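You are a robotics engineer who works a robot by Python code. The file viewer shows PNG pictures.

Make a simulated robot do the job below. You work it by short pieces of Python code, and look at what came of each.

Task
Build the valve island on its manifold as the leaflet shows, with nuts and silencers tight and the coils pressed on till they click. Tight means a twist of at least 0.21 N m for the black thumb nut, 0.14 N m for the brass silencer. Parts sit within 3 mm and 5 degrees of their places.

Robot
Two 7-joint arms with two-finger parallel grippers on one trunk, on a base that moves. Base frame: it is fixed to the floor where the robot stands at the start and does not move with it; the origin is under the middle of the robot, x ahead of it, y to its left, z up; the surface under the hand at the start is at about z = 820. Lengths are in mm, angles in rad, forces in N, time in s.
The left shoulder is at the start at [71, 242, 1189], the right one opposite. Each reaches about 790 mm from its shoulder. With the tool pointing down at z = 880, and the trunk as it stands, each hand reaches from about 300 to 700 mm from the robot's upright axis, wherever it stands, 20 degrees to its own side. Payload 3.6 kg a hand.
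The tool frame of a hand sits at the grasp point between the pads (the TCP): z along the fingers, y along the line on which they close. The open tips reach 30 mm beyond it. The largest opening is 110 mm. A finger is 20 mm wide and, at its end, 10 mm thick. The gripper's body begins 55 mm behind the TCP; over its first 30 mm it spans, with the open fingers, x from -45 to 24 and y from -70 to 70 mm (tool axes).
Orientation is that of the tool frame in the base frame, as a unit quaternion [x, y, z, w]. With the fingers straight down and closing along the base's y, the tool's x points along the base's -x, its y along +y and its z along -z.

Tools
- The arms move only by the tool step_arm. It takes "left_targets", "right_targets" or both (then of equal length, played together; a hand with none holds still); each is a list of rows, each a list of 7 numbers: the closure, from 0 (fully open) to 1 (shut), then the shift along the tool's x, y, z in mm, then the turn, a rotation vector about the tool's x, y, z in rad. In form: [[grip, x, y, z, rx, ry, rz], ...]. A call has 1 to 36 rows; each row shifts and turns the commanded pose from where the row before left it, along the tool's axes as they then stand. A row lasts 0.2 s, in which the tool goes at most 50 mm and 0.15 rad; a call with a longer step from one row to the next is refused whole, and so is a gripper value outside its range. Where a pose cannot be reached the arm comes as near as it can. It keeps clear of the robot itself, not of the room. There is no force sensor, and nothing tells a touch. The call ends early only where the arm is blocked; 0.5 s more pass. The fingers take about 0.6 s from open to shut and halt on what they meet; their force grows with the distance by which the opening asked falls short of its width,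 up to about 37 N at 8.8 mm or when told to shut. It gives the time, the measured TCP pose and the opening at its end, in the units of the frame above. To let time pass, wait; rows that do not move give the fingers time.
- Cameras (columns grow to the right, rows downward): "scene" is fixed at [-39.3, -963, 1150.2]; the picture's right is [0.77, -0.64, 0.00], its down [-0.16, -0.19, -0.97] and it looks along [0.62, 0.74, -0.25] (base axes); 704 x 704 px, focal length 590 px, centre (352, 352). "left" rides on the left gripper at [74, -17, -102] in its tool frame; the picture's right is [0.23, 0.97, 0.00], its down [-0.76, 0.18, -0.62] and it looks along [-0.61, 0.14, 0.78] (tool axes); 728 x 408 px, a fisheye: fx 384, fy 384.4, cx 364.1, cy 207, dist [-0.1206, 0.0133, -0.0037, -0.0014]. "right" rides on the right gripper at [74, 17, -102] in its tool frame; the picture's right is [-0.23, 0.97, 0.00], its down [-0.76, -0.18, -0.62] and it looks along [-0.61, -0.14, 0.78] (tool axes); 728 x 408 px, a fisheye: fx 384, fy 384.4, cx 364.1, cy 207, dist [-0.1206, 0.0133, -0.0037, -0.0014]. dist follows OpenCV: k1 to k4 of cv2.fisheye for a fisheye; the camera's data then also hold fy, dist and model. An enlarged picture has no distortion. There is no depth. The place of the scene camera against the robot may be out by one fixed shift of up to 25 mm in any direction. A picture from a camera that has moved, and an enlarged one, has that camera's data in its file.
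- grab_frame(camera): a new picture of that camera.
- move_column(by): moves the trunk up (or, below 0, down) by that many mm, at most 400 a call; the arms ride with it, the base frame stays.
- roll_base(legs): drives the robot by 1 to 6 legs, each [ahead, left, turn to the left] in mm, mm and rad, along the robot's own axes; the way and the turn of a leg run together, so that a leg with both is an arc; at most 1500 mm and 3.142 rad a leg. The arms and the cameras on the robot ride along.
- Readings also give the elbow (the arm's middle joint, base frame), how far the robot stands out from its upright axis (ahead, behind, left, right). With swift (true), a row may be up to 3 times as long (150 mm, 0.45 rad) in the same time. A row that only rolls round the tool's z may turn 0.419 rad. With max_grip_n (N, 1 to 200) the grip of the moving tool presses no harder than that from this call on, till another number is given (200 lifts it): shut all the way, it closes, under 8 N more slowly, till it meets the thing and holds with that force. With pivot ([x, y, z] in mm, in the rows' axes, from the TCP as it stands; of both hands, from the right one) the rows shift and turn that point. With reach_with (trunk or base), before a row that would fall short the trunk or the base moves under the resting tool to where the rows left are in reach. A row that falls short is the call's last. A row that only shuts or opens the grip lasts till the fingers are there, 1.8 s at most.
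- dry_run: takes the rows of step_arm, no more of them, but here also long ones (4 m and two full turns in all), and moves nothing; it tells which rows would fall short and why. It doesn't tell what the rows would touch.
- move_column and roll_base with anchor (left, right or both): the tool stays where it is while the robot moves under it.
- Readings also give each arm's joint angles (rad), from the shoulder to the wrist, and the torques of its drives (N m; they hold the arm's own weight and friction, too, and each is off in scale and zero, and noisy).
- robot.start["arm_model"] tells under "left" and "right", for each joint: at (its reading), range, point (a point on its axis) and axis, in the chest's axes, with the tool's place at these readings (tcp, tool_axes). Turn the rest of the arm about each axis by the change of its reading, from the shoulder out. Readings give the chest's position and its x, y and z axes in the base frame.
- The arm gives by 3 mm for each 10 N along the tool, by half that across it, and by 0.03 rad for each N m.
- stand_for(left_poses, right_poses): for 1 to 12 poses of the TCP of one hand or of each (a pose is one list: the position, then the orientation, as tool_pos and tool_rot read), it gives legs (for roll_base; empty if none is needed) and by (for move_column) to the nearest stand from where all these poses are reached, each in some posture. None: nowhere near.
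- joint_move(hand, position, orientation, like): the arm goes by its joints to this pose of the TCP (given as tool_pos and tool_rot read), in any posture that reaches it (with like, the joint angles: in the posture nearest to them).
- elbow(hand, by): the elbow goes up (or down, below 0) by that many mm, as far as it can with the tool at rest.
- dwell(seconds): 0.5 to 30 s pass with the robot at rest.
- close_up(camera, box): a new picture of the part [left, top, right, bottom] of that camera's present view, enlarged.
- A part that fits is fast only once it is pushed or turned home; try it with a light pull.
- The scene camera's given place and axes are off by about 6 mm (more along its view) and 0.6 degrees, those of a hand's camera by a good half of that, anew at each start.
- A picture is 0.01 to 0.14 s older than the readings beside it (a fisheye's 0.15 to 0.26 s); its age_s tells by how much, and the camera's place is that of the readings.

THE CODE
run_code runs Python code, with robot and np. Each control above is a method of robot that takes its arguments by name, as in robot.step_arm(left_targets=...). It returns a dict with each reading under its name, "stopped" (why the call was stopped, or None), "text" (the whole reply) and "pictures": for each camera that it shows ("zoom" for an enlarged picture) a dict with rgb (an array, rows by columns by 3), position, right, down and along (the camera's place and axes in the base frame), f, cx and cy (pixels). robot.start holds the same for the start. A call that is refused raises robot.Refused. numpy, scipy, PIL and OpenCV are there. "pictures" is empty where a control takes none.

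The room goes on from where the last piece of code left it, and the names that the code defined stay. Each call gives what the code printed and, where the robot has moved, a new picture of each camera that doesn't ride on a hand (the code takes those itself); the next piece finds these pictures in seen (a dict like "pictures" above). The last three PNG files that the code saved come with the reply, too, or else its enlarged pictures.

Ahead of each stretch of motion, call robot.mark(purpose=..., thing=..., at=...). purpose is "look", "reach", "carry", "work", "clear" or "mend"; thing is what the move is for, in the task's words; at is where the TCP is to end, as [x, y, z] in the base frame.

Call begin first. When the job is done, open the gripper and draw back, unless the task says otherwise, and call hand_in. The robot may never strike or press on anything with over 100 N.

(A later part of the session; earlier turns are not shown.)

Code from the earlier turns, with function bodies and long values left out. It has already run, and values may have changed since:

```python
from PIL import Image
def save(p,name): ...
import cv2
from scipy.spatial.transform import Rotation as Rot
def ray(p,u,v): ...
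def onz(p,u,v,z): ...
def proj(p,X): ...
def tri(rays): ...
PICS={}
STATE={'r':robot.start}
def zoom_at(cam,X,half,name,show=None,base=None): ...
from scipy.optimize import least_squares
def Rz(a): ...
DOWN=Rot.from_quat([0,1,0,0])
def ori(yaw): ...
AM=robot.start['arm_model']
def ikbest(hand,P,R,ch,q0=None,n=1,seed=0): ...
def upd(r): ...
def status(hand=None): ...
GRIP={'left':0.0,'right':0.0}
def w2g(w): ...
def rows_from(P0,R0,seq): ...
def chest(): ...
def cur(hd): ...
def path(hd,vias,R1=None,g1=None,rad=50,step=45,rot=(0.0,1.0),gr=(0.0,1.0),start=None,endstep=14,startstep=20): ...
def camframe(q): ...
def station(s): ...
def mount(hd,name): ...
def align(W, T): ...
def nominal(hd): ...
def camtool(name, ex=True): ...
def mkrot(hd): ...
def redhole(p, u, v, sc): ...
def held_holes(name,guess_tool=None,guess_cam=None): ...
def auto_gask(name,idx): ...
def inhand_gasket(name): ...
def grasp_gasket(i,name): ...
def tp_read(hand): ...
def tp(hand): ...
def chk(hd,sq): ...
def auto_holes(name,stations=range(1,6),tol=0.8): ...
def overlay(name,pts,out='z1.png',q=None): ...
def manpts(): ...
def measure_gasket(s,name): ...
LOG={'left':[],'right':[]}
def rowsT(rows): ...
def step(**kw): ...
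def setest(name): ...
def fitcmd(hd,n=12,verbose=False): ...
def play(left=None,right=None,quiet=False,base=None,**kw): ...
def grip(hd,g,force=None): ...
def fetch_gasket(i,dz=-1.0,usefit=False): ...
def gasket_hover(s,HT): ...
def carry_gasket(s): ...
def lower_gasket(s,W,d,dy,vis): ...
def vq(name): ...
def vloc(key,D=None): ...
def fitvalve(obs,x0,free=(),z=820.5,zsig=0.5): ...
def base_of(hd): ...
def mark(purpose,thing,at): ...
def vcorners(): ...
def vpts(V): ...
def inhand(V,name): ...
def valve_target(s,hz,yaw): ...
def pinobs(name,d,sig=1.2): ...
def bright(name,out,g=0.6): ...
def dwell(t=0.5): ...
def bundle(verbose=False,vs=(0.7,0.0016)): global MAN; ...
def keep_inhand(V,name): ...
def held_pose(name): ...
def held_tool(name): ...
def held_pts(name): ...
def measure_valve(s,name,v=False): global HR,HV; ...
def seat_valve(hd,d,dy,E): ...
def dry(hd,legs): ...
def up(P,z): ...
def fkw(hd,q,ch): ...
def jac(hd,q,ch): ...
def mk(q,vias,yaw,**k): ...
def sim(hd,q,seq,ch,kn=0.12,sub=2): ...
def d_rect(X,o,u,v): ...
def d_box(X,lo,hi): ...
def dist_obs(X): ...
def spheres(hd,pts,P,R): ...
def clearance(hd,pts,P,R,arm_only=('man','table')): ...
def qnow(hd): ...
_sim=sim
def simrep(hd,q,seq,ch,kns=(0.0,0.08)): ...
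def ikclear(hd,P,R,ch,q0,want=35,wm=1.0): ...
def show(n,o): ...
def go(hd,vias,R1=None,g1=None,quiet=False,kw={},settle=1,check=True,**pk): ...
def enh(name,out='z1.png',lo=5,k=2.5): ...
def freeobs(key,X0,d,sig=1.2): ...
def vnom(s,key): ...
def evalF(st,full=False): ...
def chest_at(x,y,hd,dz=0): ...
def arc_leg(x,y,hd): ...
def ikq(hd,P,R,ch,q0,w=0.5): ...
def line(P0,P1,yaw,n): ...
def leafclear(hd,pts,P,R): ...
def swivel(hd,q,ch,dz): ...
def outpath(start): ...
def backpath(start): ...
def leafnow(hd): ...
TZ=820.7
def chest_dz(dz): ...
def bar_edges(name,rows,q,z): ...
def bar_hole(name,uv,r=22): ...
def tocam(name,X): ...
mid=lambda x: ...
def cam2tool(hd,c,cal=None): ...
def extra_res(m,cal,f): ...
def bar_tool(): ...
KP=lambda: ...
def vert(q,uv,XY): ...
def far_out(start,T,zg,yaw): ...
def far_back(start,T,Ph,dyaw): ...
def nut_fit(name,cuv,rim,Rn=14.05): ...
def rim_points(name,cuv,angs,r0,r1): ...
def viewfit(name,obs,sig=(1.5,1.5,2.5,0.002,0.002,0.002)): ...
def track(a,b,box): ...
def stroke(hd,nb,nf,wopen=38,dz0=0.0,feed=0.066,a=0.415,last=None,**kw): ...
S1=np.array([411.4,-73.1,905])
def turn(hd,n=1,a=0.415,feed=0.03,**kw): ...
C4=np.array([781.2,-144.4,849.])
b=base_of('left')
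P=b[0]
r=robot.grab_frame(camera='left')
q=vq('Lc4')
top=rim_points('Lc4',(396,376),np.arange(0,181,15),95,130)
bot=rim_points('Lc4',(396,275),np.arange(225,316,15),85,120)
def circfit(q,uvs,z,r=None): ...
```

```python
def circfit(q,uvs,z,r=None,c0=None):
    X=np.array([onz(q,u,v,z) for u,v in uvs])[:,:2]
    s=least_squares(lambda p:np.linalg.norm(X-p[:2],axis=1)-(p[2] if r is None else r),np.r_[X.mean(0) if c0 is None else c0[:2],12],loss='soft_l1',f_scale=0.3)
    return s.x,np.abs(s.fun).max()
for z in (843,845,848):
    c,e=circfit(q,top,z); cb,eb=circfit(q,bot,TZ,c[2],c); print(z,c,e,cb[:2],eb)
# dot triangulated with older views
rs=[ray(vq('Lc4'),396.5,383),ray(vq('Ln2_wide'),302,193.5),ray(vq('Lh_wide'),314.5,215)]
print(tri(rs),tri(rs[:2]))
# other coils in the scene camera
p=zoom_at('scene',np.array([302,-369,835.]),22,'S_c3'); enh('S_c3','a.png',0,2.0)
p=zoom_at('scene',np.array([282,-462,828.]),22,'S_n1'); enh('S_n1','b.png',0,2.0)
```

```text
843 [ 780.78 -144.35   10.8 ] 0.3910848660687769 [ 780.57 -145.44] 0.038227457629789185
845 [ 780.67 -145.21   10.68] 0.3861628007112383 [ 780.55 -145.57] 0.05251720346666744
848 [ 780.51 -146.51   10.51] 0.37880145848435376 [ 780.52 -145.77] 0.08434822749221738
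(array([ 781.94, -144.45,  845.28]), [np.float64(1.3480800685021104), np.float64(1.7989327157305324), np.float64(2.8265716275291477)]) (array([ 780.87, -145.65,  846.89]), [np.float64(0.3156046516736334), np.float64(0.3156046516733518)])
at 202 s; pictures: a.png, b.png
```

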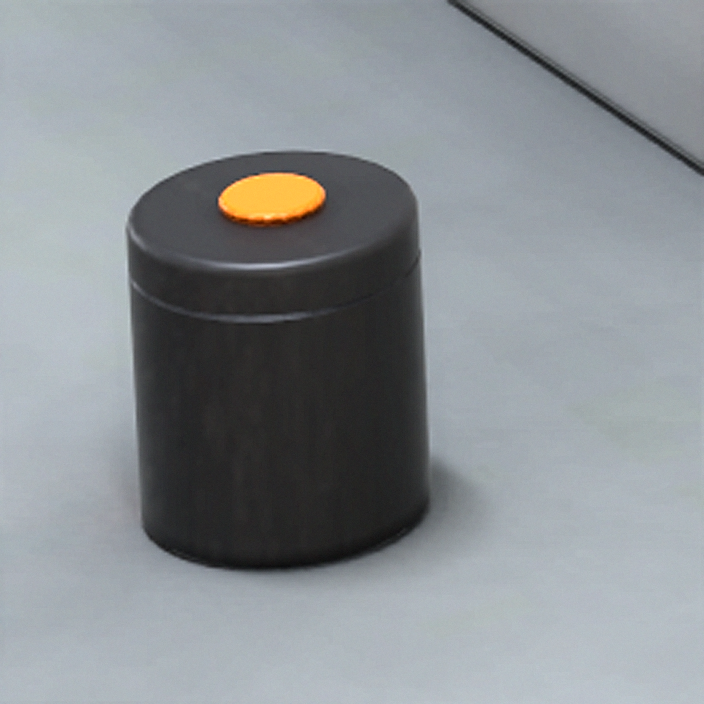

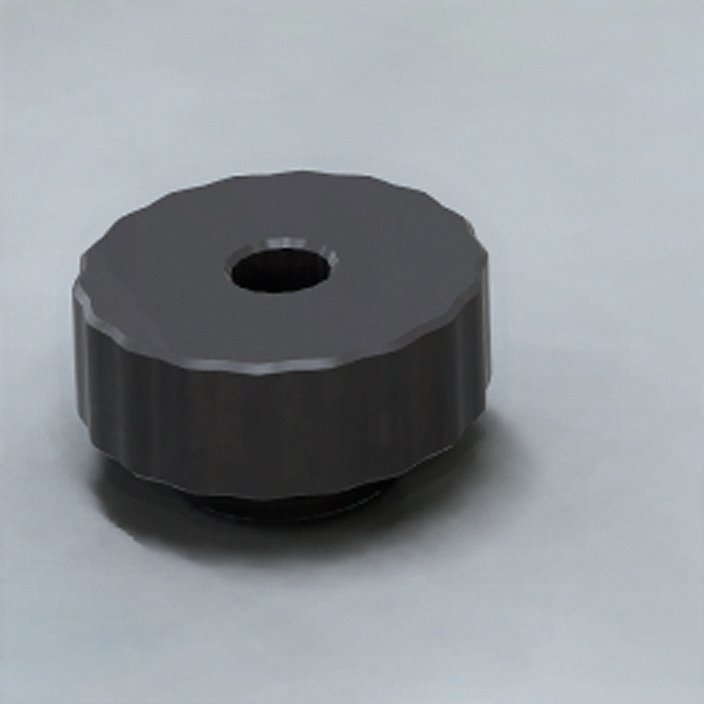

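```python
b=base_of('left'); T=b[0]+np.array([1.9,0.7,0]); T[2]=863.5
mark('reach','coil',T)
r=go('left',[[T[0],T[1],895],T],ori(1.2),w2g(36),rad=10,settle=1)
grip('left',1.0,force=30); LOG['left'][-1]['free']=False
print(leafnow('left'))
r=robot.grab_frame(camera='left'); save(r['pictures']['left'],'b.png')
P,R=tp('left'); zoom_at('left',P+R.apply([0,0,20]),60,'Lc4b'); enh('Lc4b','a.png',5,3.5)
```

```text
left err [-2.48  1.13 -0.8 ] [2.17 3.91 0.97] mrad
left t 203.2 [ 780.6 -142.6  862.7] yaw 1.201 tilt -0.0006 0.0044 w 35.5 q [ 1.29  1.21 -2.12  1.21 -1.55  0.85 -0.98] tau [ 9.85  5.6   4.49 -0.53 -0.06 -0.14  0.03]
elbow [678.0, 27.5, 1263.5] rows 4
left t 204.2 [ 780.8 -142.6  862.4] yaw 1.201 tilt 0.0005 0.0028 w 20.8 q [ 1.29  1.21 -2.12  1.21 -1.55  0.85 -0.98] tau [ 9.27  5.02  4.73 -0.77  0.07 -0.06 -0.04]
[30. 24. 62.]
at 204 s; pictures: scene, b.png, a.png
```

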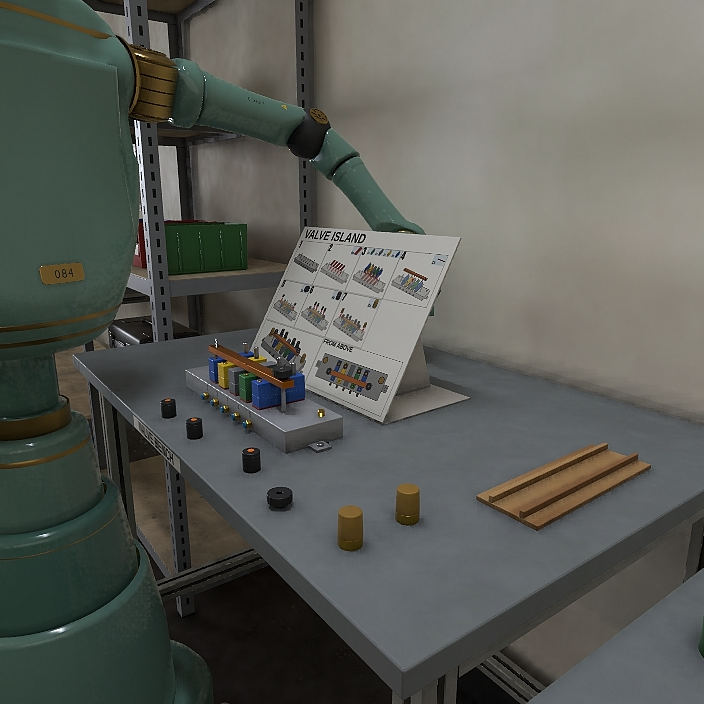

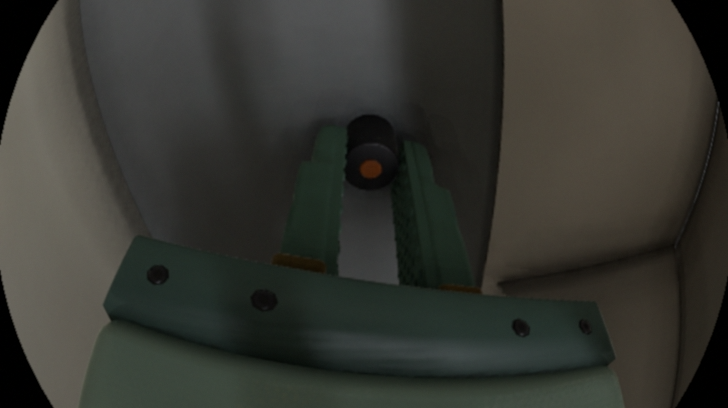

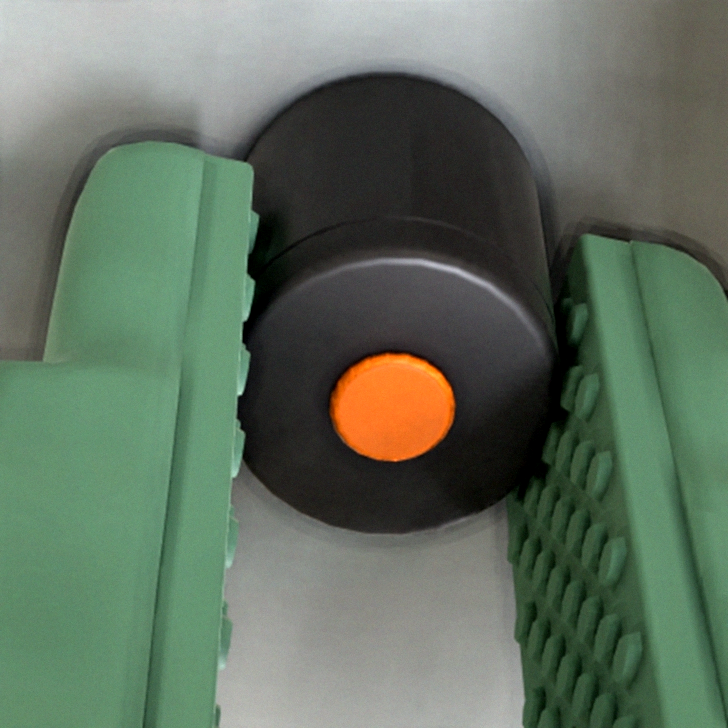

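```python
q=vq('Lc4b'); Pt,Rt=camtool('Lc4b')
X=onz(q,392.5,407,846.7); print('dot in tool',Rt.inv().apply(X-Pt),Pt)
N1=np.array([282,-462,835.5])
tg={'right':[((282,-462,853)),(411.4,-73.1,937),(397,-297,937),(302,-369,863),(436,-263,935),(297,-572,870),(370,-575,870),(428,-343,905),(447,-34.5,905),(447,-34.5,990),(302,-369,960)],
    'left':[(298,-113,863),(293,-218,863),(445.8,-112,935),(443,-149,935),(438,-226,935),(293,-218,960)]}
rgs={h:np.array(AM[h]['range']) for h in tg}; print(rgs)
import time; t0=time.time()
qR=np.array([-0.6,-0.9,1.2,1.8,2.5,1.5,0])
for hd in tg:
    o=ikbest(hd,tg[hd][2],ori(0).as_matrix(),chest_at(0,-230,0.1,-130),n=12)
    for t in o[:4]: print(hd,t[0].round(2),t[1],round(t[2],2),round(t[3],2),t[4])
print(time.time()-t0, qnow('right'))
```

```text
dot in tool [ 1.2  -0.07 14.5 ] [ 781.72 -142.78  861.2 ]
{'right': array([[-1.15,  2.97],
       [-0.4 ,  2.57],
       [-2.57,  2.57],
       [ 0.03,  2.51],
       [-2.86,  2.86],
       [-2.86,  2.86],
       [-3.  ,  3.  ]]), 'left': array([[-1.15,  2.97],
       [-0.4 ,  2.57],
       [-2.57,  2.57],
       [ 0.03,  2.51],
       [-2.86,  2.86],
       [-2.86,  2.86],
       [-3.  ,  3.  ]])}
right 0.77 [ 1.55  0.57 -1.69  1.98  1.98 -1.74  2.06] 0.01 0.54 [ 354.62 -580.72 1165.9 ]
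right 0.8 [ 1.44  0.57 -1.56  1.98  1.99 -1.88  2.11] 0.07 0.54 [ 350.39 -582.51 1138.97]
right 0.92 [ 1.73  0.53 -1.91  1.98 -2.04  1.52 -2.05] 0.01 0.54 [ 358.41 -571.25 1211.36]
right 0.92 [ 1.73  0.53 -1.91  1.98 -2.04  1.52 -2.05] 0.01 0.54 [ 358.41 -571.25 1211.37]
left 0.58 [ 1.48  0.4  -1.59  1.63  2.01 -1.83  1.72] 0.01 0.8 [ 300.57  137.3  1146.5 ]
left 0.62 [ 1.37  0.39 -1.44  1.63  1.99 -1.98  1.77] 0.09 0.79 [ 295.65  135.27 1118.17]
left 1.16 [ 1.73  0.35 -1.92  1.64 -1.92  1.49 -2.42] 0.01 0.58 [ 307.34  126.63 1212.43]
left 1.16 [ 1.73  0.35 -1.92  1.64 -1.92  1.49 -2.42] 0.01 0.58 [ 307.34  126.63 1212.43]
0.935941219329834 [ 0.37  2.1  -0.52  2.21  2.29 -1.37  0.01]
at 204 s; pictures: none, as the robot has not moved
```

```python
q0s={'right':[1.55,0.6,-1.69,1.98,1.98,-1.74,0.5],'left':[1.5,0.5,-1.8,1.7,-2.0,1.5,0]}
yaws={'right':-1.57,'left':1.57}
def evalstand(x,y,h,dz):
    ch=chest_at(x,y,h,dz); out={}
    for hd in tg:
        m=[]
        for T in tg[hd]:
            o=ikbest(hd,T,ori(yaws[hd]+h).as_matrix(),ch,q0=q0s[hd])[0]
            mg=np.minimum(o[1]-rgs[hd][:,0],rgs[hd][:,1]-o[1])[:6]
            m.append(mg.min() if o[2]<0.6 else -o[2])
        out[hd]=np.round(m,2)
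    return out
for st in [(0,-230,0.1,-130),(0,-230,0.1,0),(0,-230,0.1,-60),(-30,-230,0.1,0),(20,-230,0.2,0),(-30,-200,0.1,0),(0,-200,0.0,0),(20,-260,0.0,0),(0,-260,0.2,0)]:
    o=evalstand(*st); print(st,o['right'],o['left'])
```

```text
(0, -230, 0.1, -130) [-28.15  -0.97   0.01 -49.44   0.14   0.17   0.41   0.04 -14.14 -12.39 -32.8 ] [0.37 0.51 0.72 0.67 0.45 0.47]
(0, -230, 0.1, 0) [  0.43  -7.46 -16.71   0.38  -0.6    0.48   0.7   -4.75 -20.83 -14.8  -51.57] [0.35 0.43 0.67 0.61 0.39 0.5 ]
(0, -230, 0.1, -60) [  0.25  -5.93 -11.76 -52.44   0.05   0.31   0.55  -3.44 -15.07 -13.83 -46.56] [0.42 0.49 0.69 0.64 0.43 0.51]
(-30, -230, 0.1, 0) [  0.51   0.01  -5.17   0.59   0.21   0.56   0.81   0.29 -32.51 -17.11 -39.8 ] [0.43 0.47 0.65 0.56 0.34 0.5 ]
(20, -230, 0.2, 0) [  0.32   0.01 -28.03   0.38 -11.69   0.38   0.57 -15.21   0.04   0.03  -1.34] [0.35 0.39 0.6  0.51 0.29 0.41]
(-30, -200, 0.1, 0) [  0.51   0.08  -5.28   0.56   0.23   0.6    0.85   0.51 -15.42   0.01 -36.39] [0.45 0.38 0.57 0.47 0.24 0.42]
(0, -200, 0.0, 0) [  0.49 -14.95 -13.44   0.45   0.03   0.58   0.82   0.   -25.19 -23.73 -45.61] [0.32 0.43 0.67 0.66 0.43 0.5 ]
(20, -260, 0.0, 0) [  0.44 -41.23 -18.91 -57.66  -3.21   0.45   0.68  -9.97 -58.75 -56.33 -55.97] [0.2  0.32 0.63 0.65 0.63 0.42]
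(0, -260, 0.2, 0) [  0.37   0.01 -19.11   0.38  -2.13   0.39   0.6   -8.31 -19.32  -5.86 -56.49] [0.38 0.43 0.64 0.55 0.35 0.5 ]
at 204 s; pictures: none, as the robot has not moved
```

```python
def ikfree(hd,P,ch,q0):
    rg=rgs[hd]; mid=rg.mean(1); half=(rg[:,1]-rg[:,0])/2
    def f(q):
        p,r,_=fkw(hd,np.r_[q,0.0],ch)
        return np.r_[p-P,200*(r[:,2]-[0,0,-1]),2*((q-mid[:6])/half[:6])**3]
    s=least_squares(f,np.clip(q0[:6],rg[:6,0]+1e-3,rg[:6,1]-1e-3),bounds=(rg[:6,0],rg[:6,1]),max_nfev=60)
    p,r,pts=fkw(hd,np.r_[s.x,0],ch)
    return dict(q=s.x,err=np.linalg.norm(s.fun[:6]),mg=np.minimum(s.x-rg[:6,0],rg[:6,1]-s.x).min(),yaw0=(Rot.from_matrix(r)*DOWN.inv()).as_euler('ZYX')[0],el=pts[3])
def evalstand(x,y,h,dz):
    ch=chest_at(x,y,h,dz); out={}
    for hd in tg:
        m=[]
        for T in tg[hd]:
            o=ikfree(hd,np.array(T,float),ch,np.array(q0s[hd])); m.append(o['mg'] if o['err']<0.6 else -o['err'])
        out[hd]=np.round(m,2)
    return out
for st in [(0,-230,0.1,-130),(0,-230,0.1,0),(0,-230,0.1,-60),(-30,-230,0.1,0),(20,-230,0.2,0),(-30,-200,0.1,0),(0,-200,0.2,0),(-20,-230,0.25,0),(0,-260,0.3,0)]:
    o=evalstand(*st); print(st,o['right'],o['left'])
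ch=chest_at(0,-200,0.2,0)
for hd in tg:
    for T in tg[hd]:
        o=ikfree(hd,np.array(T,float),ch,np.array(q0s[hd])); print(hd,T,o['q'],round(o['yaw0'],2),o['el'].round())
```

```text
(0, -230, 0.1, -130) [0.08 0.23 0.54 0.18 0.76 0.17 0.41 0.61 0.   0.03 0.07] [0.37 0.51 0.72 0.67 0.45 0.47]
(0, -230, 0.1, 0) [  0.43   0.17   0.72   0.5    0.78   0.48   0.7    0.84 -20.75  -5.39   0.25] [0.35 0.43 0.67 0.61 0.39 0.5 ]
(0, -230, 0.1, -60) [ 0.25  0.21  0.61  0.33  0.82  0.31  0.55  0.71 -9.05  0.    0.14] [0.42 0.49 0.69 0.64 0.43 0.51]
(-30, -230, 0.1, 0) [  0.51   0.11   0.84   0.59   0.74   0.56   0.81   0.95 -32.5  -16.35   0.34] [0.43 0.47 0.65 0.56 0.34 0.5 ]
(20, -230, 0.2, 0) [0.32 0.33 0.56 0.38 0.76 0.38 0.57 0.67 0.07 0.18 0.12] [0.35 0.39 0.6  0.51 0.29 0.41]
(-30, -200, 0.1, 0) [  0.51   0.24   0.78   0.56   0.83   0.6    0.85   0.93 -15.41   0.02   0.31] [0.45 0.38 0.57 0.47 0.24 0.42]
(0, -200, 0.2, 0) [0.38 0.42 0.57 0.41 0.78 0.47 0.68 0.71 0.18 0.28 0.14] [0.42 0.31 0.49 0.39 0.16 0.33]
(-20, -230, 0.25, 0) [0.39 0.37 0.65 0.45 0.86 0.45 0.67 0.77 0.   0.2  0.19] [0.47 0.34 0.45 0.36 0.13 0.37]
(0, -260, 0.3, 0) [0.32 0.34 0.59 0.4  0.8  0.35 0.54 0.69 0.   0.18 0.14] [0.43 0.39 0.5  0.41 0.21 0.41]
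right (282, -462, 853) [ 0.21  1.18 -1.06  2.14  1.07 -1.36] 1.61 [ 177. -694. 1180.]
right (411.4, -73.1, 937) [ 1.11  0.02 -1.49  1.27  1.61 -1.79] 2.0 [ 350. -353. 1167.]
right (397, -297, 937) [ 0.99  0.74 -1.44  1.94  1.57 -1.75] 1.94 [ 325. -573. 1175.]
right (302, -369, 863) [ 0.48  0.92 -1.24  2.11  1.18 -1.64] 1.85 [ 226. -637. 1132.]
right (436, -263, 935) [ 1.04  0.6  -1.43  1.74  1.61 -1.75] 1.87 [ 343. -533. 1173.]
right (297, -572, 870) [ 0.13  1.48 -1.01  2.04  1.17 -0.97] 1.25 [ 167. -727. 1267.]
right (370, -575, 870) [ 0.25  1.34 -0.91  1.84  1.4  -1.16] 1.06 [ 182. -714. 1231.]
right (428, -343, 905) [ 0.86  0.8  -1.32  1.81  1.5  -1.67] 1.69 [ 301. -594. 1162.]
right (447, -34.5, 905) [ 1.08 -0.22 -1.42  0.76  1.5  -1.63] 1.68 [ 321. -284. 1169.]
right (447, -34.5, 990) [ 1.25 -0.12 -1.46  1.02  1.74 -1.82] 1.91 [ 354. -307. 1210.]
right (302, -369, 960) [ 0.82  1.04 -1.4   2.37  1.47 -1.79] 2.08 [ 265. -653. 1193.]
left (298, -113, 863) [ 1.25  0.2  -2.05  1.72 -2.44  1.32] 1.98 [ 261.  138. 1192.]
left (293, -218, 863) [ 1.17 -0.1  -2.01  1.49 -2.42  1.4 ] 1.96 [ 268.   44. 1174.]
left (445.8, -112, 935) [ 1.38  0.08 -1.88  1.26 -2.12  1.41] 2.5 [ 287.  103. 1236.]
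left (443, -149, 935) [ 1.37 -0.01 -1.87  1.19 -2.13  1.43] 2.48 [ 290.   73. 1232.]
left (438, -226, 935) [ 1.31 -0.24 -1.83  0.97 -2.16  1.48] 2.49 [ 285.    0. 1220.]
left (293, -218, 960) [ 1.42 -0.08 -1.95  1.73 -2.27  1.49] 1.89 [ 295.   55. 1246.]
at 204 s; pictures: none, as the robot has not moved
```

```python
for st in [(10,-195,0.22,0),(5,-185,0.22,0),(15,-190,0.25,0)]:
    tg2=tg; o=evalstand(*st); print(st,o['right'],o['left'])
b=base_of('left'); P=b[0]
vias=[[P[0]+5,P[1],1178],[560,-210,1178],[480,-230,1135]]
sq=path('left',vias,ori(0.1),1.0,rad=[70,40],start=(b[0],b[1],1.0),rot=(0.45,1.0))
o=simrep('left',qnow('left'),sq,chest())
print('coil clearance',min(dist_obs(np.array([s[0]+[0,0,-43]]))['leaf'][0] for s in sq),len(sq))
qL=o[-1][0]; qR=qnow('right')
Bst=(10,-190,0.22); leg=arc_leg(*Bst); print(leg)
bx,by_,bh=STATE['r']['robot x, y, heading']
for t in np.linspace(0,1,9):
    th=leg[2]*t; s=np.sinc(th/2/np.pi); v=Rz(bh+th/2).apply([leg[0]*t*s,leg[1]*t*s,0]); ch=chest_at(bx+v[0],by_+v[1],bh+th,0)
    out=[]
    for hd,qq in (('left',qL),('right',qR)):
        Pp,Rr,pts=fkw(hd,qq,ch); out.append((clearance(hd,pts,Pp,Rr),Pp.round()))
    print(round(t,2),(bx+v[0]).round(),(by_+v[1]).round(),round(bh+th,2),out)
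print({k:v for k,v in STATE['r'].items() if 'stands' in k or 'out' in k})
```

```text
(10, -195, 0.22, 0) [0.35 0.47 0.52 0.37 0.71 0.45 0.64 0.65 0.26 0.34 0.1 ] [0.41 0.28 0.46 0.37 0.14 0.29]
(5, -185, 0.22, 0) [0.36 0.51 0.52 0.37 0.71 0.48 0.68 0.66 0.3  0.38 0.1 ] [0.42 0.25 0.43 0.33 0.09 0.27]
(15, -190, 0.25, 0) [0.33 0.53 0.47 0.33 0.65 0.44 0.62 0.6  0.34 0.41 0.06] [0.41 0.24 0.42 0.32 0.09 0.26]
  sim 0.00: clear 33 fin16 at 0/32 err 0.0 margin 0.24 q end [ 1.85  1.1  -1.82  2.27 -2.07  1.77 -1.17] elbow [ 676.13  -18.85 1352.54]
  sim 0.08: clear 33 fin16 at 0/32 err 0.0 margin 0.24 q end [ 1.75  1.1  -1.71  2.27 -2.12  1.84 -1.2 ] elbow [ 677.28  -18.59 1339.01]
coil clearance 46.317606551898564 16
[0.9358981043959982, -269.8080780147073, 1.482]
0.0 132.0 24.0 -1.26 [((185.03604661089594, 'leaf17'), array([ 480., -229., 1133.])), ((546.1112477591748, 'man0'), array([-213., -381., 1171.]))]
0.12 101.0 10.0 -1.08 [((173.25900333929866, 'leaf17'), array([ 489., -173., 1133.])), ((551.1343999096101, 'man0'), array([-163., -451., 1171.]))]
0.25 73.0 -8.0 -0.89 [((159.29580748707957, 'shelf5'), array([ 489., -117., 1133.])), ((548.9641888299734, 'man0'), array([-102., -510., 1171.]))]
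0.38 49.0 -32.0 -0.71 [((89.1156671057179, 'shelf5'), array([ 477.,  -63., 1133.])), ((539.7355533186302, 'man0'), array([ -30., -557., 1171.]))]
0.5 29.0 -60.0 -0.52 [((31.767723941921204, 'shelf5'), array([ 456.,  -11., 1133.])), ((524.0294376142551, 'man0'), array([  48., -591., 1171.]))]
0.62 15.0 -90.0 -0.34 [((45.48665240521659, 'shelf5'), array([ 426.,   37., 1133.])), ((497.5306046018454, 'man13'), array([ 132., -609., 1171.]))]
0.75 7.0 -123.0 -0.15 [((127.07242010015261, 'shelf5'), array([ 388.,   77., 1133.])), ((469.26212513635915, 'man13'), array([ 217., -611., 1171.]))]
0.88 6.0 -157.0 0.03 [((190.1248408505427, 'shelf8'), array([ 343.,  110., 1133.])), ((411.85929671415573, 'leaf17'), array([ 302., -598., 1171.]))]
1.0 10.0 -190.0 0.22 [((218.60789853465656, 'shelf17'), array([ 292.,  134., 1133.])), ((332.2239380845083, 'leaf17'), array([ 382., -569., 1171.]))]
{"left joints allow a turn about the tool's z of": [1.92, -4.014], 'stands out': [448.0, 293.0, 627.0, 592.0]}
at 204 s; pictures: none, as the robot has not moved
```

```python
def rollsim(legs,qs,n=8,verbose=False):
    bx,by_,bh=STATE['r']['robot x, y, heading']; best={h:(1e9,None) for h in qs}
    for leg in legs:
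        for t in np.linspace(0,1,n+1):
            th=leg[2]*t; s=np.sinc(th/2/np.pi); v=Rz(bh+th/2).apply([leg[0]*t*s,leg[1]*t*s,0]); ch=chest_at(bx+v[0],by_+v[1],bh+th,0)
            for hd,qq in qs.items():
                Pp,Rr,pts=fkw(hd,qq,ch); c=clearance(hd,pts,Pp,Rr)
                if c[0]<best[hd][0]: best[hd]=(round(c[0]),c[1],round(t,2))
        bx,by_,bh=bx+v[0],by_+v[1],bh+th
    return best,{hd:fkw(hd,qq,ch)[0].round() for hd,qq in qs.items()},(round(bx),round(by_),round(bh,2))
for park in ([480,-230,1135],[450,-300,1120],[420,-330,1100],[400,-300,1080],[380,-340,1080]):
    vias=[[P[0]+5,P[1],1178],[570,-230,1178],park]
    sq=path('left',vias,ori(0.1),1.0,rad=[70,40],start=(b[0],b[1],1.0),rot=(0.45,1.0))
    o=_sim('left',qnow('left'),sq,chest(),kn=0.04)
    print(park,o[-1][0],rollsim([leg],{'left':o[-1][0]},n=12))
```

```text
[480, -230, 1135] [ 1.78  1.1  -1.74  2.27 -2.11  1.82 -1.19] ({'left': (28, 'shelf5', np.float64(0.58))}, {'left': array([ 292.,  134., 1133.])}, (10, -190, np.float64(0.22)))
[450, -300, 1120] [ 1.73  0.85 -1.73  2.03 -2.09  1.76 -1.15] ({'left': (67, 'shelf5', np.float64(0.67))}, {'left': array([ 359.,   98., 1118.])}, (10, -190, np.float64(0.22)))
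[420, -330, 1100] [ 1.68  0.71 -1.75  1.92 -2.1   1.71 -1.1 ] ({'left': (93, 'shelf5', np.float64(0.67))}, {'left': array([ 386.,   66., 1098.])}, (10, -190, np.float64(0.22)))
[400, -300, 1080] [ 1.64  0.72 -1.76  2.05 -2.15  1.68 -0.96] ({'left': (91, 'shelf5', np.float64(0.67))}, {'left': array([ 355.,   48., 1078.])}, (10, -190, np.float64(0.22)))
[380, -340, 1080] [ 1.64  0.59 -1.76  1.88 -2.12  1.68 -0.99] ({'left': (118, 'shelf5', np.float64(0.75))}, {'left': array([ 393.,   25., 1078.])}, (10, -190, np.float64(0.22)))
at 204 s; pictures: none, as the robot has not moved
```

```python
def legs_via(pts):
    bx,by_,bh=STATE['r']['robot x, y, heading']; out=[]
    for x,y,h in pts:
        th=h-bh; s=np.sinc(th/2/np.pi); v=Rz(-(bh+th/2)).apply([x-bx,y-by_,0])/s; out.append([float(v[0]),float(v[1]),float(th)]); bx,by_,bh=x,y,h
    return out
park=[490,-235,1140]
vias=[[P[0]+5,P[1],1178],[570,-215,1178],park]
sq=path('left',vias,ori(0.1),1.0,rad=[70,40],start=(b[0],b[1],1.0),rot=(0.45,1.0))
qL=_sim('left',qnow('left'),sq,chest(),kn=0.04)[-1][0]
for mid in [(50,-110,-0.75),(40,-120,-0.65),(30,-130,-0.55)]:
    L=legs_via([mid,Bst]); print(mid,np.round(L,2).tolist(),rollsim(L,{'left':qL,'right':qR}))
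```

```text
(50, -110, -0.75) [[69.94, -141.98, 0.51], [-18.36, -91.22, 0.97]] ({'left': (66, 'shelf5', np.float64(0.38)), 'right': (332, 'leaf17', np.float64(1.0))}, {'left': array([ 298.,  144., 1138.]), 'right': array([ 382., -569., 1171.])}, (10, -190, np.float64(0.22)))
(40, -120, -0.65) [[65.49, -160.14, 0.61], [-14.84, -77.2, 0.87]] ({'left': (73, 'shelf5', np.float64(0.38)), 'right': (332, 'leaf17', np.float64(1.0))}, {'left': array([ 298.,  144., 1138.]), 'right': array([ 382., -569., 1171.])}, (10, -190, np.float64(0.22)))
(30, -130, -0.55) [[59.46, -178.47, 0.71], [-10.12, -64.04, 0.77]] ({'left': (73, 'shelf5', np.float64(0.25)), 'right': (332, 'leaf17', np.float64(1.0))}, {'left': array([ 298.,  144., 1138.]), 'right': array([ 382., -569., 1171.])}, (10, -190, np.float64(0.22)))
at 204 s; pictures: none, as the robot has not moved
```

```python
mark('carry','coil',park)
r=go('left',vias,ori(0.1),1.0,rad=[70,40],rot=(0.45,1.0),settle=1)
L=legs_via([(40,-120,-0.65),Bst]); print(rollsim(L,{'left':qnow('left'),'right':qnow('right')}))
P,R=tp('left'); zoom_at('left',P+R.apply([0,0,20]),60,'Lc4c'); enh('Lc4c','a.png',5,2.5)
```

```text
left err [-2.   0.8 -1.7] [ 2.1  -1.9   0.02] mrad
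left t 208.0 [ 488.  -234.2 1138.3] yaw 0.100 tilt -0.0021 0.0019 w 20.8 q [ 1.87  1.1  -1.83  2.24 -2.06  1.78 -1.21] tau [ 9.82 -0.85  7.13  0.65  0.07 -0.05 -0.07]
elbow [674.8, -17.6, 1357.0] rows 17
({'left': (74, 'shelf5', np.float64(0.38)), 'right': (331, 'leaf17', np.float64(1.0))}, {'left': array([ 298.,  143., 1137.]), 'right': array([ 382., -569., 1169.])}, (10, -190, np.float64(0.22)))
at 208 s; pictures: scene, a.png
```

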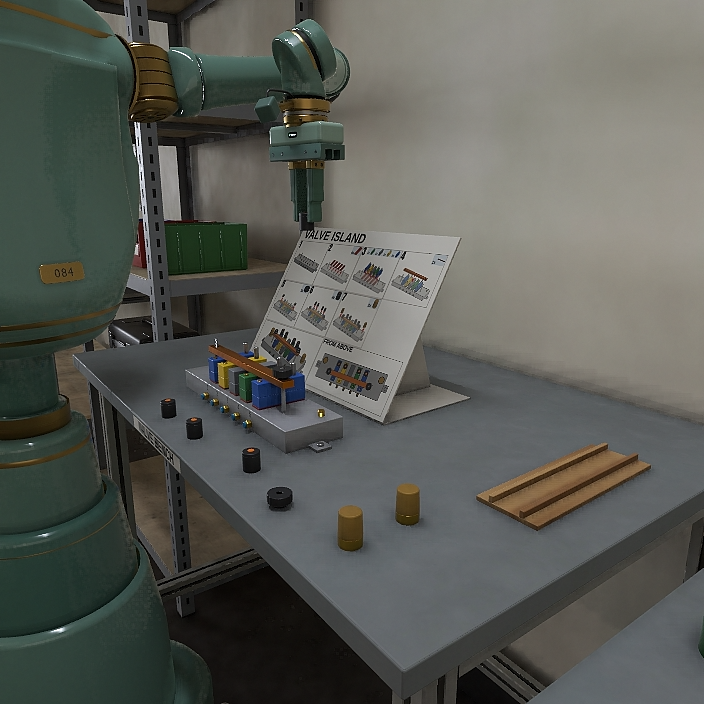

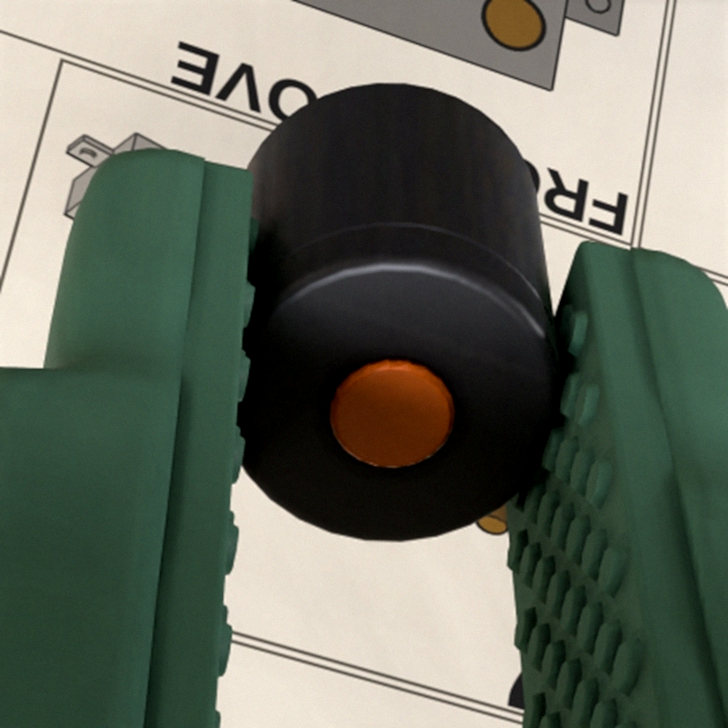

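```python
P,R=tp('left')
zoom_at('scene',P+np.array([0,0,-25]),30,'S_c4h')
zoom_at('scene',np.array([297,-572,842.]),34,'S_s1'); zoom_at('scene',np.array([370,-575,842.]),34,'S_s2')
zoom_at('scene',np.array([298,-113,833.]),22,'S_c1'); zoom_at('scene',np.array([293,-218,833.]),22,'S_c2')
zoom_at('scene',np.array([428.1,-343.2,858.]),22,'S_nipm')
def mosaic(names,out,k=2.0,lo=0,size=520,cols=3):
    ims=[cv2.resize(np.clip((np.asarray(PICS[n]['rgb']).astype(float)-lo)*k,0,255).astype(np.uint8),(size,size),interpolation=cv2.INTER_AREA) for n in names]
    while len(ims)%cols: ims.append(np.zeros_like(ims[0]))
    Image.fromarray(np.vstack([np.hstack(ims[i:i+cols]) for i in range(0,len(ims),cols)])).save(out)
enh('S_s1','a.png',0,1.8); enh('S_c4h','b.png',0,2.0); mosaic(['S_s2','S_c1','S_c2','S_nipm'],'c.png',size=352,cols=2)
```

```text
at 208 s; pictures: a.png, b.png, c.png
```

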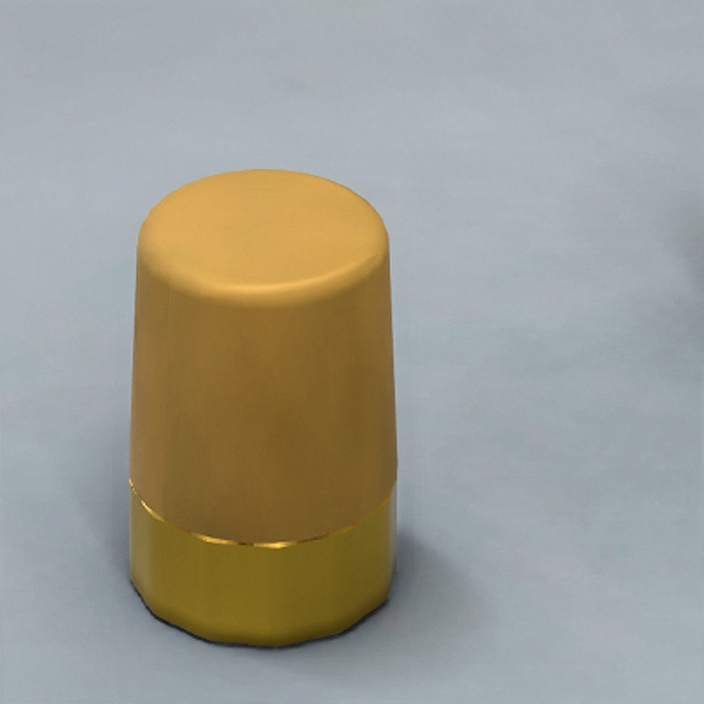

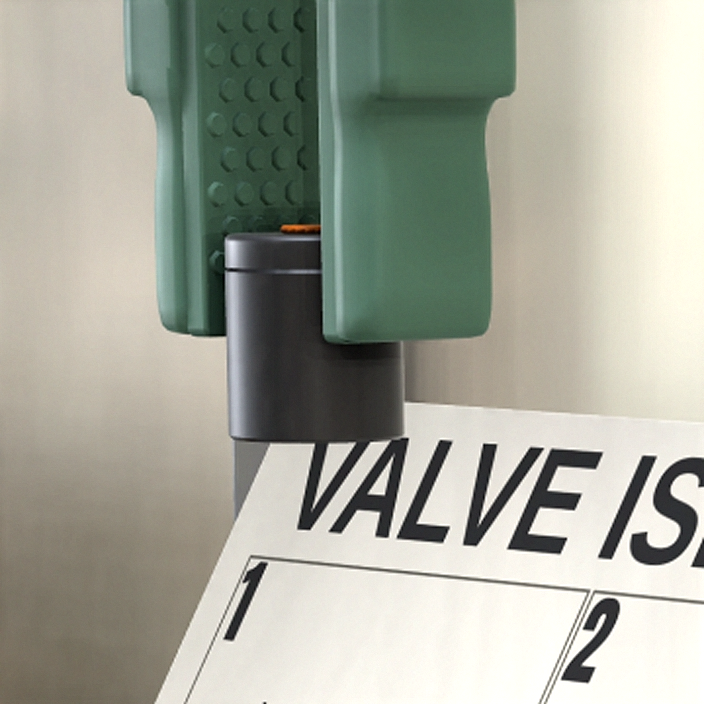

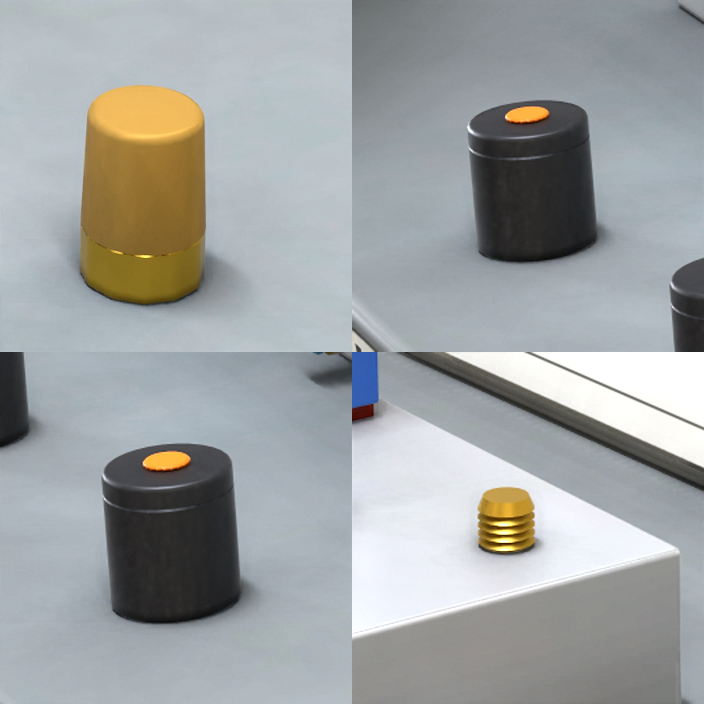

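```python
LP={}
LP['c1']=onz(vq('S_c1'),2*(527-352),2*115,846.5); LP['c2']=onz(vq('S_c2'),2*167,2*(461-352),846.5); LP['c3']=onz(vq('S_c3'),272.5,197,846.5)
LP['n1']=onz(vq('S_n1'),281,266,835.7)
LP['s1']=onz(vq('S_s1'),262,578,TZ); LP['s2']=onz(vq('S_s2'),2*142,2*272,TZ)
print(LP, vert(vq('S_s1'),(263,232),LP['s1']), vert(vq('S_s2'),(2*146,2*112),LP['s2']))
mark('reach','black thumb nut',(382,-569,1170))
r=upd(robot.roll_base(legs=L)); print(r['stopped'],r['robot x, y, heading']); print(r['text'][:400])
for h in LOG: LOG[h].clear()
status()
```

```text
{'c1': array([ 298.94, -128.57,  846.5 ]), 'c2': array([ 294.12, -228.31,  846.5 ]), 'c3': array([ 302.63, -368.09,  846.5 ]), 'n1': array([ 282.05, -462.51,  835.7 ]), 's1': array([ 292.69, -569.33,  820.7 ]), 's2': array([ 367.49, -571.65,  820.7 ])} [ 292.77 -569.39  856.4 ] [ 367.45 -571.6   855.92]
None [15.2, -185.8, 0.236]
time: 212.5
left_tool_pos: [296.0, 147.0, 1137.9]
left_tool_rot: [0.716, -0.699, -0.002, -0.001]
left_grip_width: 20.8
left_joint angles: [1.869, 1.098, -1.826, 2.239, -2.061, 1.782, -1.213]
left_joint torques: [10.53, -1.21, 7.28, 0.57, 0.13, -0.05, 0.0]
left_elbow: [94.3, 349.8, 1353.6]
right_tool_pos: [391.8, -562.4, 1171.1]
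right_tool_rot: [-0.469, 0.883, -0.002, 0.001]
right_grip_width: 92.0

left t 212.5 [ 296.   147.  1137.9] yaw 1.595 tilt -0.0043 0.0014 w 20.8 q [ 1.87  1.1  -1.83  2.24 -2.06  1.78 -1.21] tau [10.53 -1.21  7.28  0.57  0.13 -0.05  0.  ]
right t 212.5 [ 391.8 -562.4 1171.1] yaw 0.977 tilt 0.0001 -0.0045 w 92.0 q [ 0.37  2.09 -0.52  2.21  2.29 -1.37  0.01] tau [ 4.96 10.76  6.54 -2.06  0.04  0.02 -0.14]
at 213 s; pictures: scene
```

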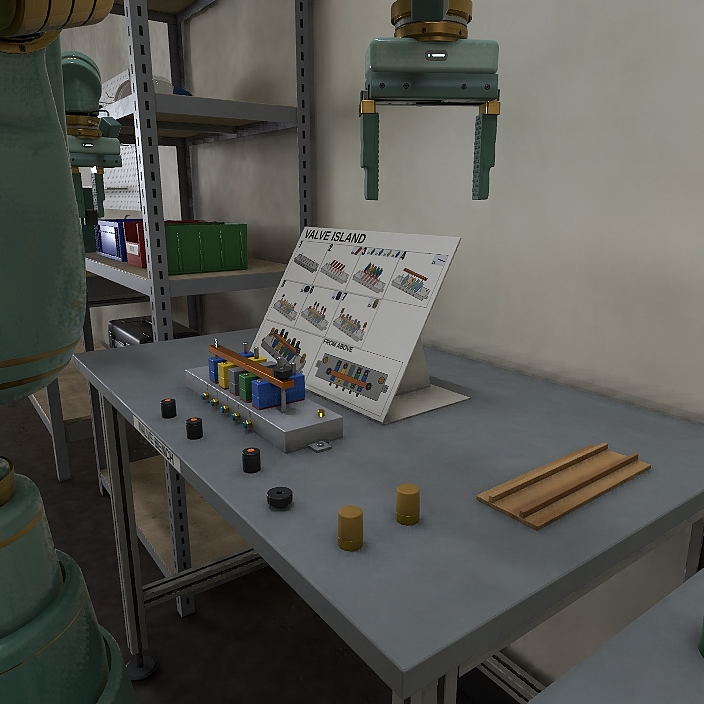

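```python
N1=LP['n1'].copy(); S1=np.array([411.4,-73.1,916.6])
b=tp('right'); GRIP['right']=w2g(92)
sq=path('right',[[N1[0]+10,N1[1]-10,980],up(N1,905)],ori(2.1),w2g(48),rad=60,start=(b[0],b[1],GRIP['right']),rot=(0,0.8))
o=simrep('right',qnow('right'),sq,chest())
sq2=path('right',[up(N1,853)],ori(2.1),w2g(48),start=sq[-1])
sq3=path('right',[[N1[0]+15,N1[1],930],[390,-330,1000],[S1[0],S1[1]-10,1000],up(S1,960)],ori(2.7),1.0,start=sq2[-1],rad=[40,80,25])
o=simrep('right',o[-1][0],sq2+sq3,chest())
print(robot.dry_run(right_targets=rows_from(*b,sq+sq2+sq3))['text'],len(sq),len(sq2),len(sq3))
```

```text
sim 0.00: clear 160 man13 at 21/22 err 0.0 margin 0.02 q end [ 0.1   1.36 -0.96  2.33  1.1  -1.35 -0.41] elbow [ 197.32 -701.9  1234.11]
  sim 0.08: clear 160 man13 at 21/22 err 0.0 margin 0.02 q end [ 0.1   1.36 -0.96  2.33  1.1  -1.35 -0.41] elbow [ 197.58 -701.87 1234.3 ]
  sim 0.00: clear 121 man13 at 5/34 err 0.0 margin 0.15 q end [ 0.88  0.06 -1.16  1.44  1.54 -2.17 -0.56] elbow [ 337.9  -351.54 1120.21]
  sim 0.08: clear 121 man13 at 5/34 err 0.0 margin 0.15 q end [ 0.96  0.09 -1.26  1.44  1.58 -2.07 -0.55] elbow [ 352.66 -356.29 1136.79]
every row is in reach 11 3 14
at 213 s; pictures: scene
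```

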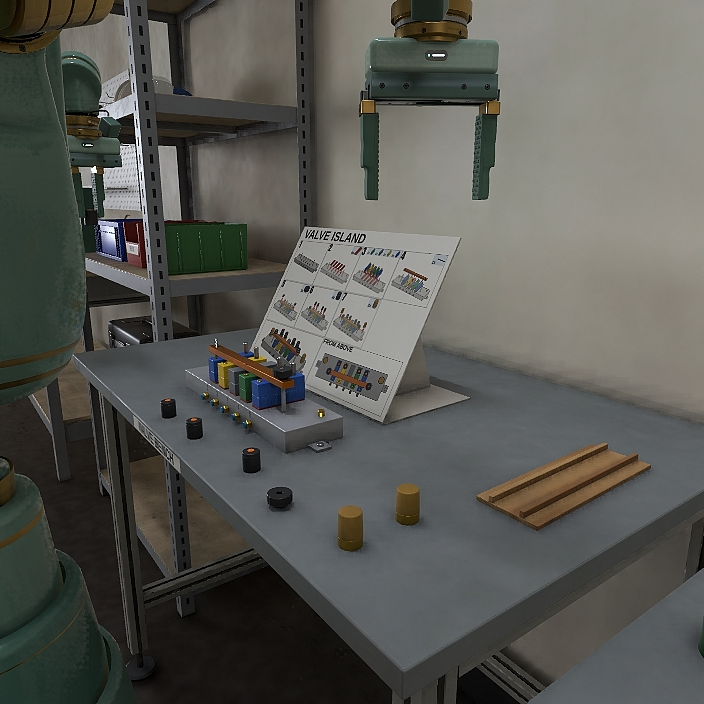

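```python
vias=[[N1[0]+40,N1[1]-35,950],up(N1,900)]
sq=path('right',vias,ori(2.1),w2g(48),rad=60,start=(b[0],b[1],GRIP['right']),rot=(0,0.8))
o=simrep('right',qnow('right'),sq,chest())
mark('reach','black thumb nut',up(N1,900))
r=go('right',vias,ori(2.1),w2g(48),rad=60,rot=(0,0.8),settle=2)
zoom_at('right',N1,60,'Rn1'); enh('Rn1','a.png',5,2.5); print(proj(vq('Rn1'),N1))
zoom_at('scene',up(N1,860),60,'S_Rn1'); enh('S_Rn1','b.png',0,1.8)
```

```text
sim 0.00: clear 156 man13 at 21/22 err 0.0 margin 0.15 q end [ 0.1   1.35 -0.97  2.32  1.09 -1.34 -0.42] elbow [ 197.38 -700.87 1230.9 ]
  sim 0.08: clear 156 man13 at 21/22 err 0.0 margin 0.15 q end [ 0.11  1.35 -0.98  2.32  1.09 -1.34 -0.42] elbow [ 197.64 -700.84 1231.1 ]
right err [-2.75  0.61  1.9 ] [1.99 3.47 1.56] mrad
right t 216.3 [ 279.3 -461.9  901.9] yaw 2.102 tilt -0.0035 0.0020 w 47.4 q [ 0.08  1.35 -0.95  2.33  1.09 -1.35 -0.41] tau [ 4.27  8.73  4.73  3.98  0.06 -0.08 -0.14]
elbow [194.7, -703.5, 1230.5] rows 13
[[339.83 429.45]]
at 216 s; pictures: scene, a.png, b.png
```

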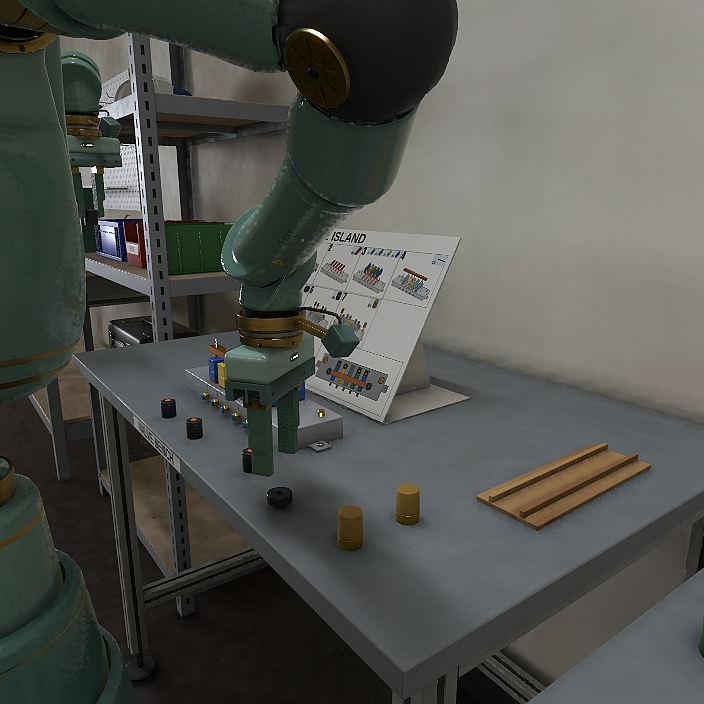

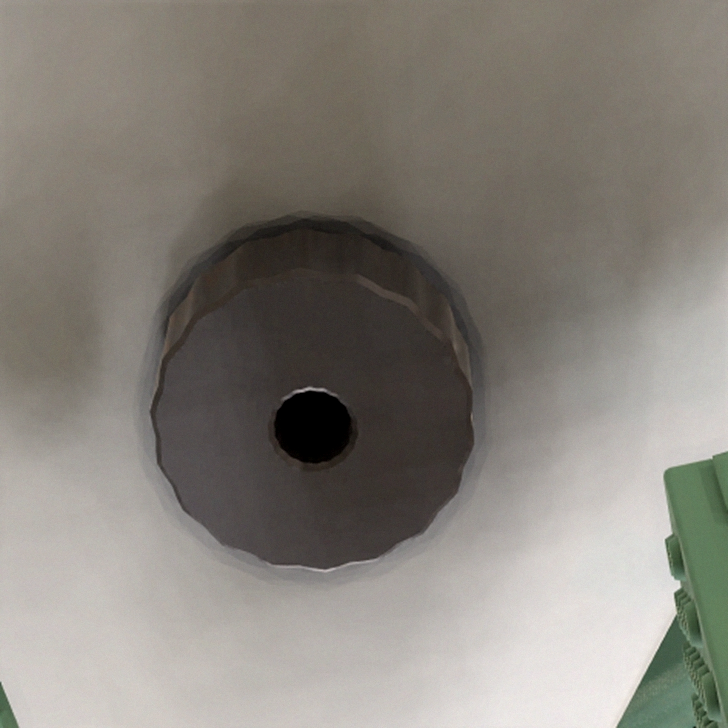

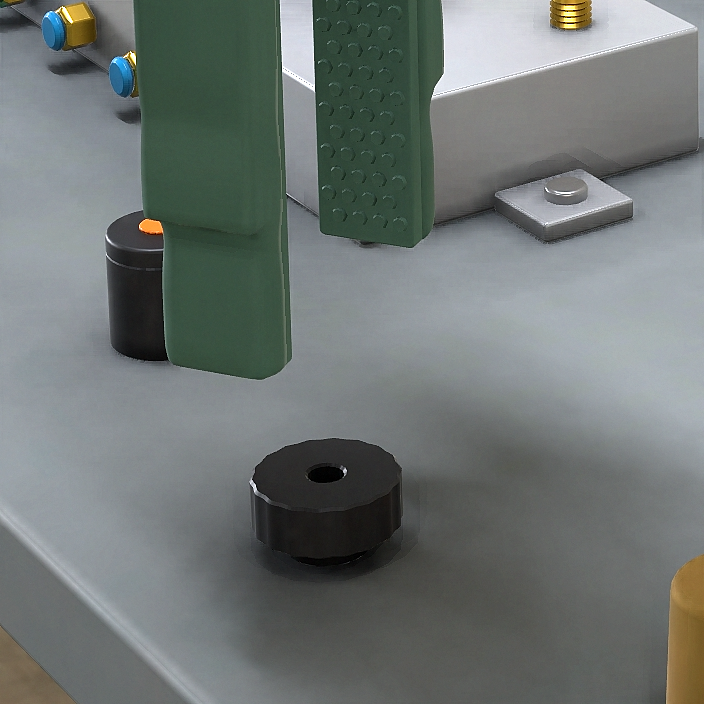

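```python
q=vq('Rn1'); Pt,Rt=camtool('Rn1')
X=onz(q,314,428,835.7); print(X,Pt,'in tool',Rt.inv().apply(X-Pt))
pts=rim_points('Rn1',(313,420),np.arange(0,181,10),140,175); print(circfit(q,pts,835.0))
# scene: tool position from the pad's tip corners
def tool_from_scene(name,R,obs,P0,sig=(2,2,2)):
    qs=vq(name)
    def f(x): return np.r_[(proj(qs,np.array([P0+x+R.apply(l) for l,_ in obs]))-np.array([u for _,u in obs])).ravel(),x/np.array(sig)]
    s=least_squares(f,np.zeros(3)); return P0+s.x,s.fun[:-3]
for sx in (1,-1):
    for sy in (1,-1): print(sx,sy,proj(vq('S_Rn1'),Pt+Rt.apply([9*sx,23.7*sy,30])))
print(proj(vq('S_Rn1'),N1),proj(vq('S_Rn1'),X), base_of('right')[0])
```

```text
[ 284.2 -462.   835.7] [ 280.39 -460.79  899.84] in tool [ 2.99 -2.61 64.14]
(array([ 284.3 , -461.93,   13.77]), np.float64(0.24346836642140346))
1 1 [[291.45 364.97]]
1 -1 [[408.59 256.35]]
-1 1 [[199.66 349.09]]
-1 -1 [[321.81 242.51]]
[[325.94 472.99]] [[334.27 468.36]] [ 280.15 -462.05  901.22]
at 216 s; pictures: none, as the robot has not moved
```

```python
b=base_of('right'); T=b[0]+np.array([2.9,-0.6,0]); T[2]=853.3
mark('reach','black thumb nut',T)
r=go('right',[up(T,880),T],ori(2.1),w2g(40),rad=8,settle=2)
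zoom_at('right',N1,75,'Rn2'); enh('Rn2','a.png',5,2.5)
zoom_at('scene',up(N1,835),30,'S_Rn2'); enh('S_Rn2','b.png',0,1.8)
```

```text
right err [-0.35 -1.45 -0.3 ] [-2.73 -0.74  1.56] mrad
right t 217.9 [ 282.7 -464.1  853. ] yaw 2.102 tilt 0.0027 0.0007 w 39.8 q [ 0.06  1.23 -0.98  2.16  1.   -1.29 -0.49] tau [ 4.11  8.56  4.44  4.3   0.03  0.   -0.12]
elbow [188.7, -689.1, 1195.3] rows 5
at 218 s; pictures: scene, a.png, b.png
```

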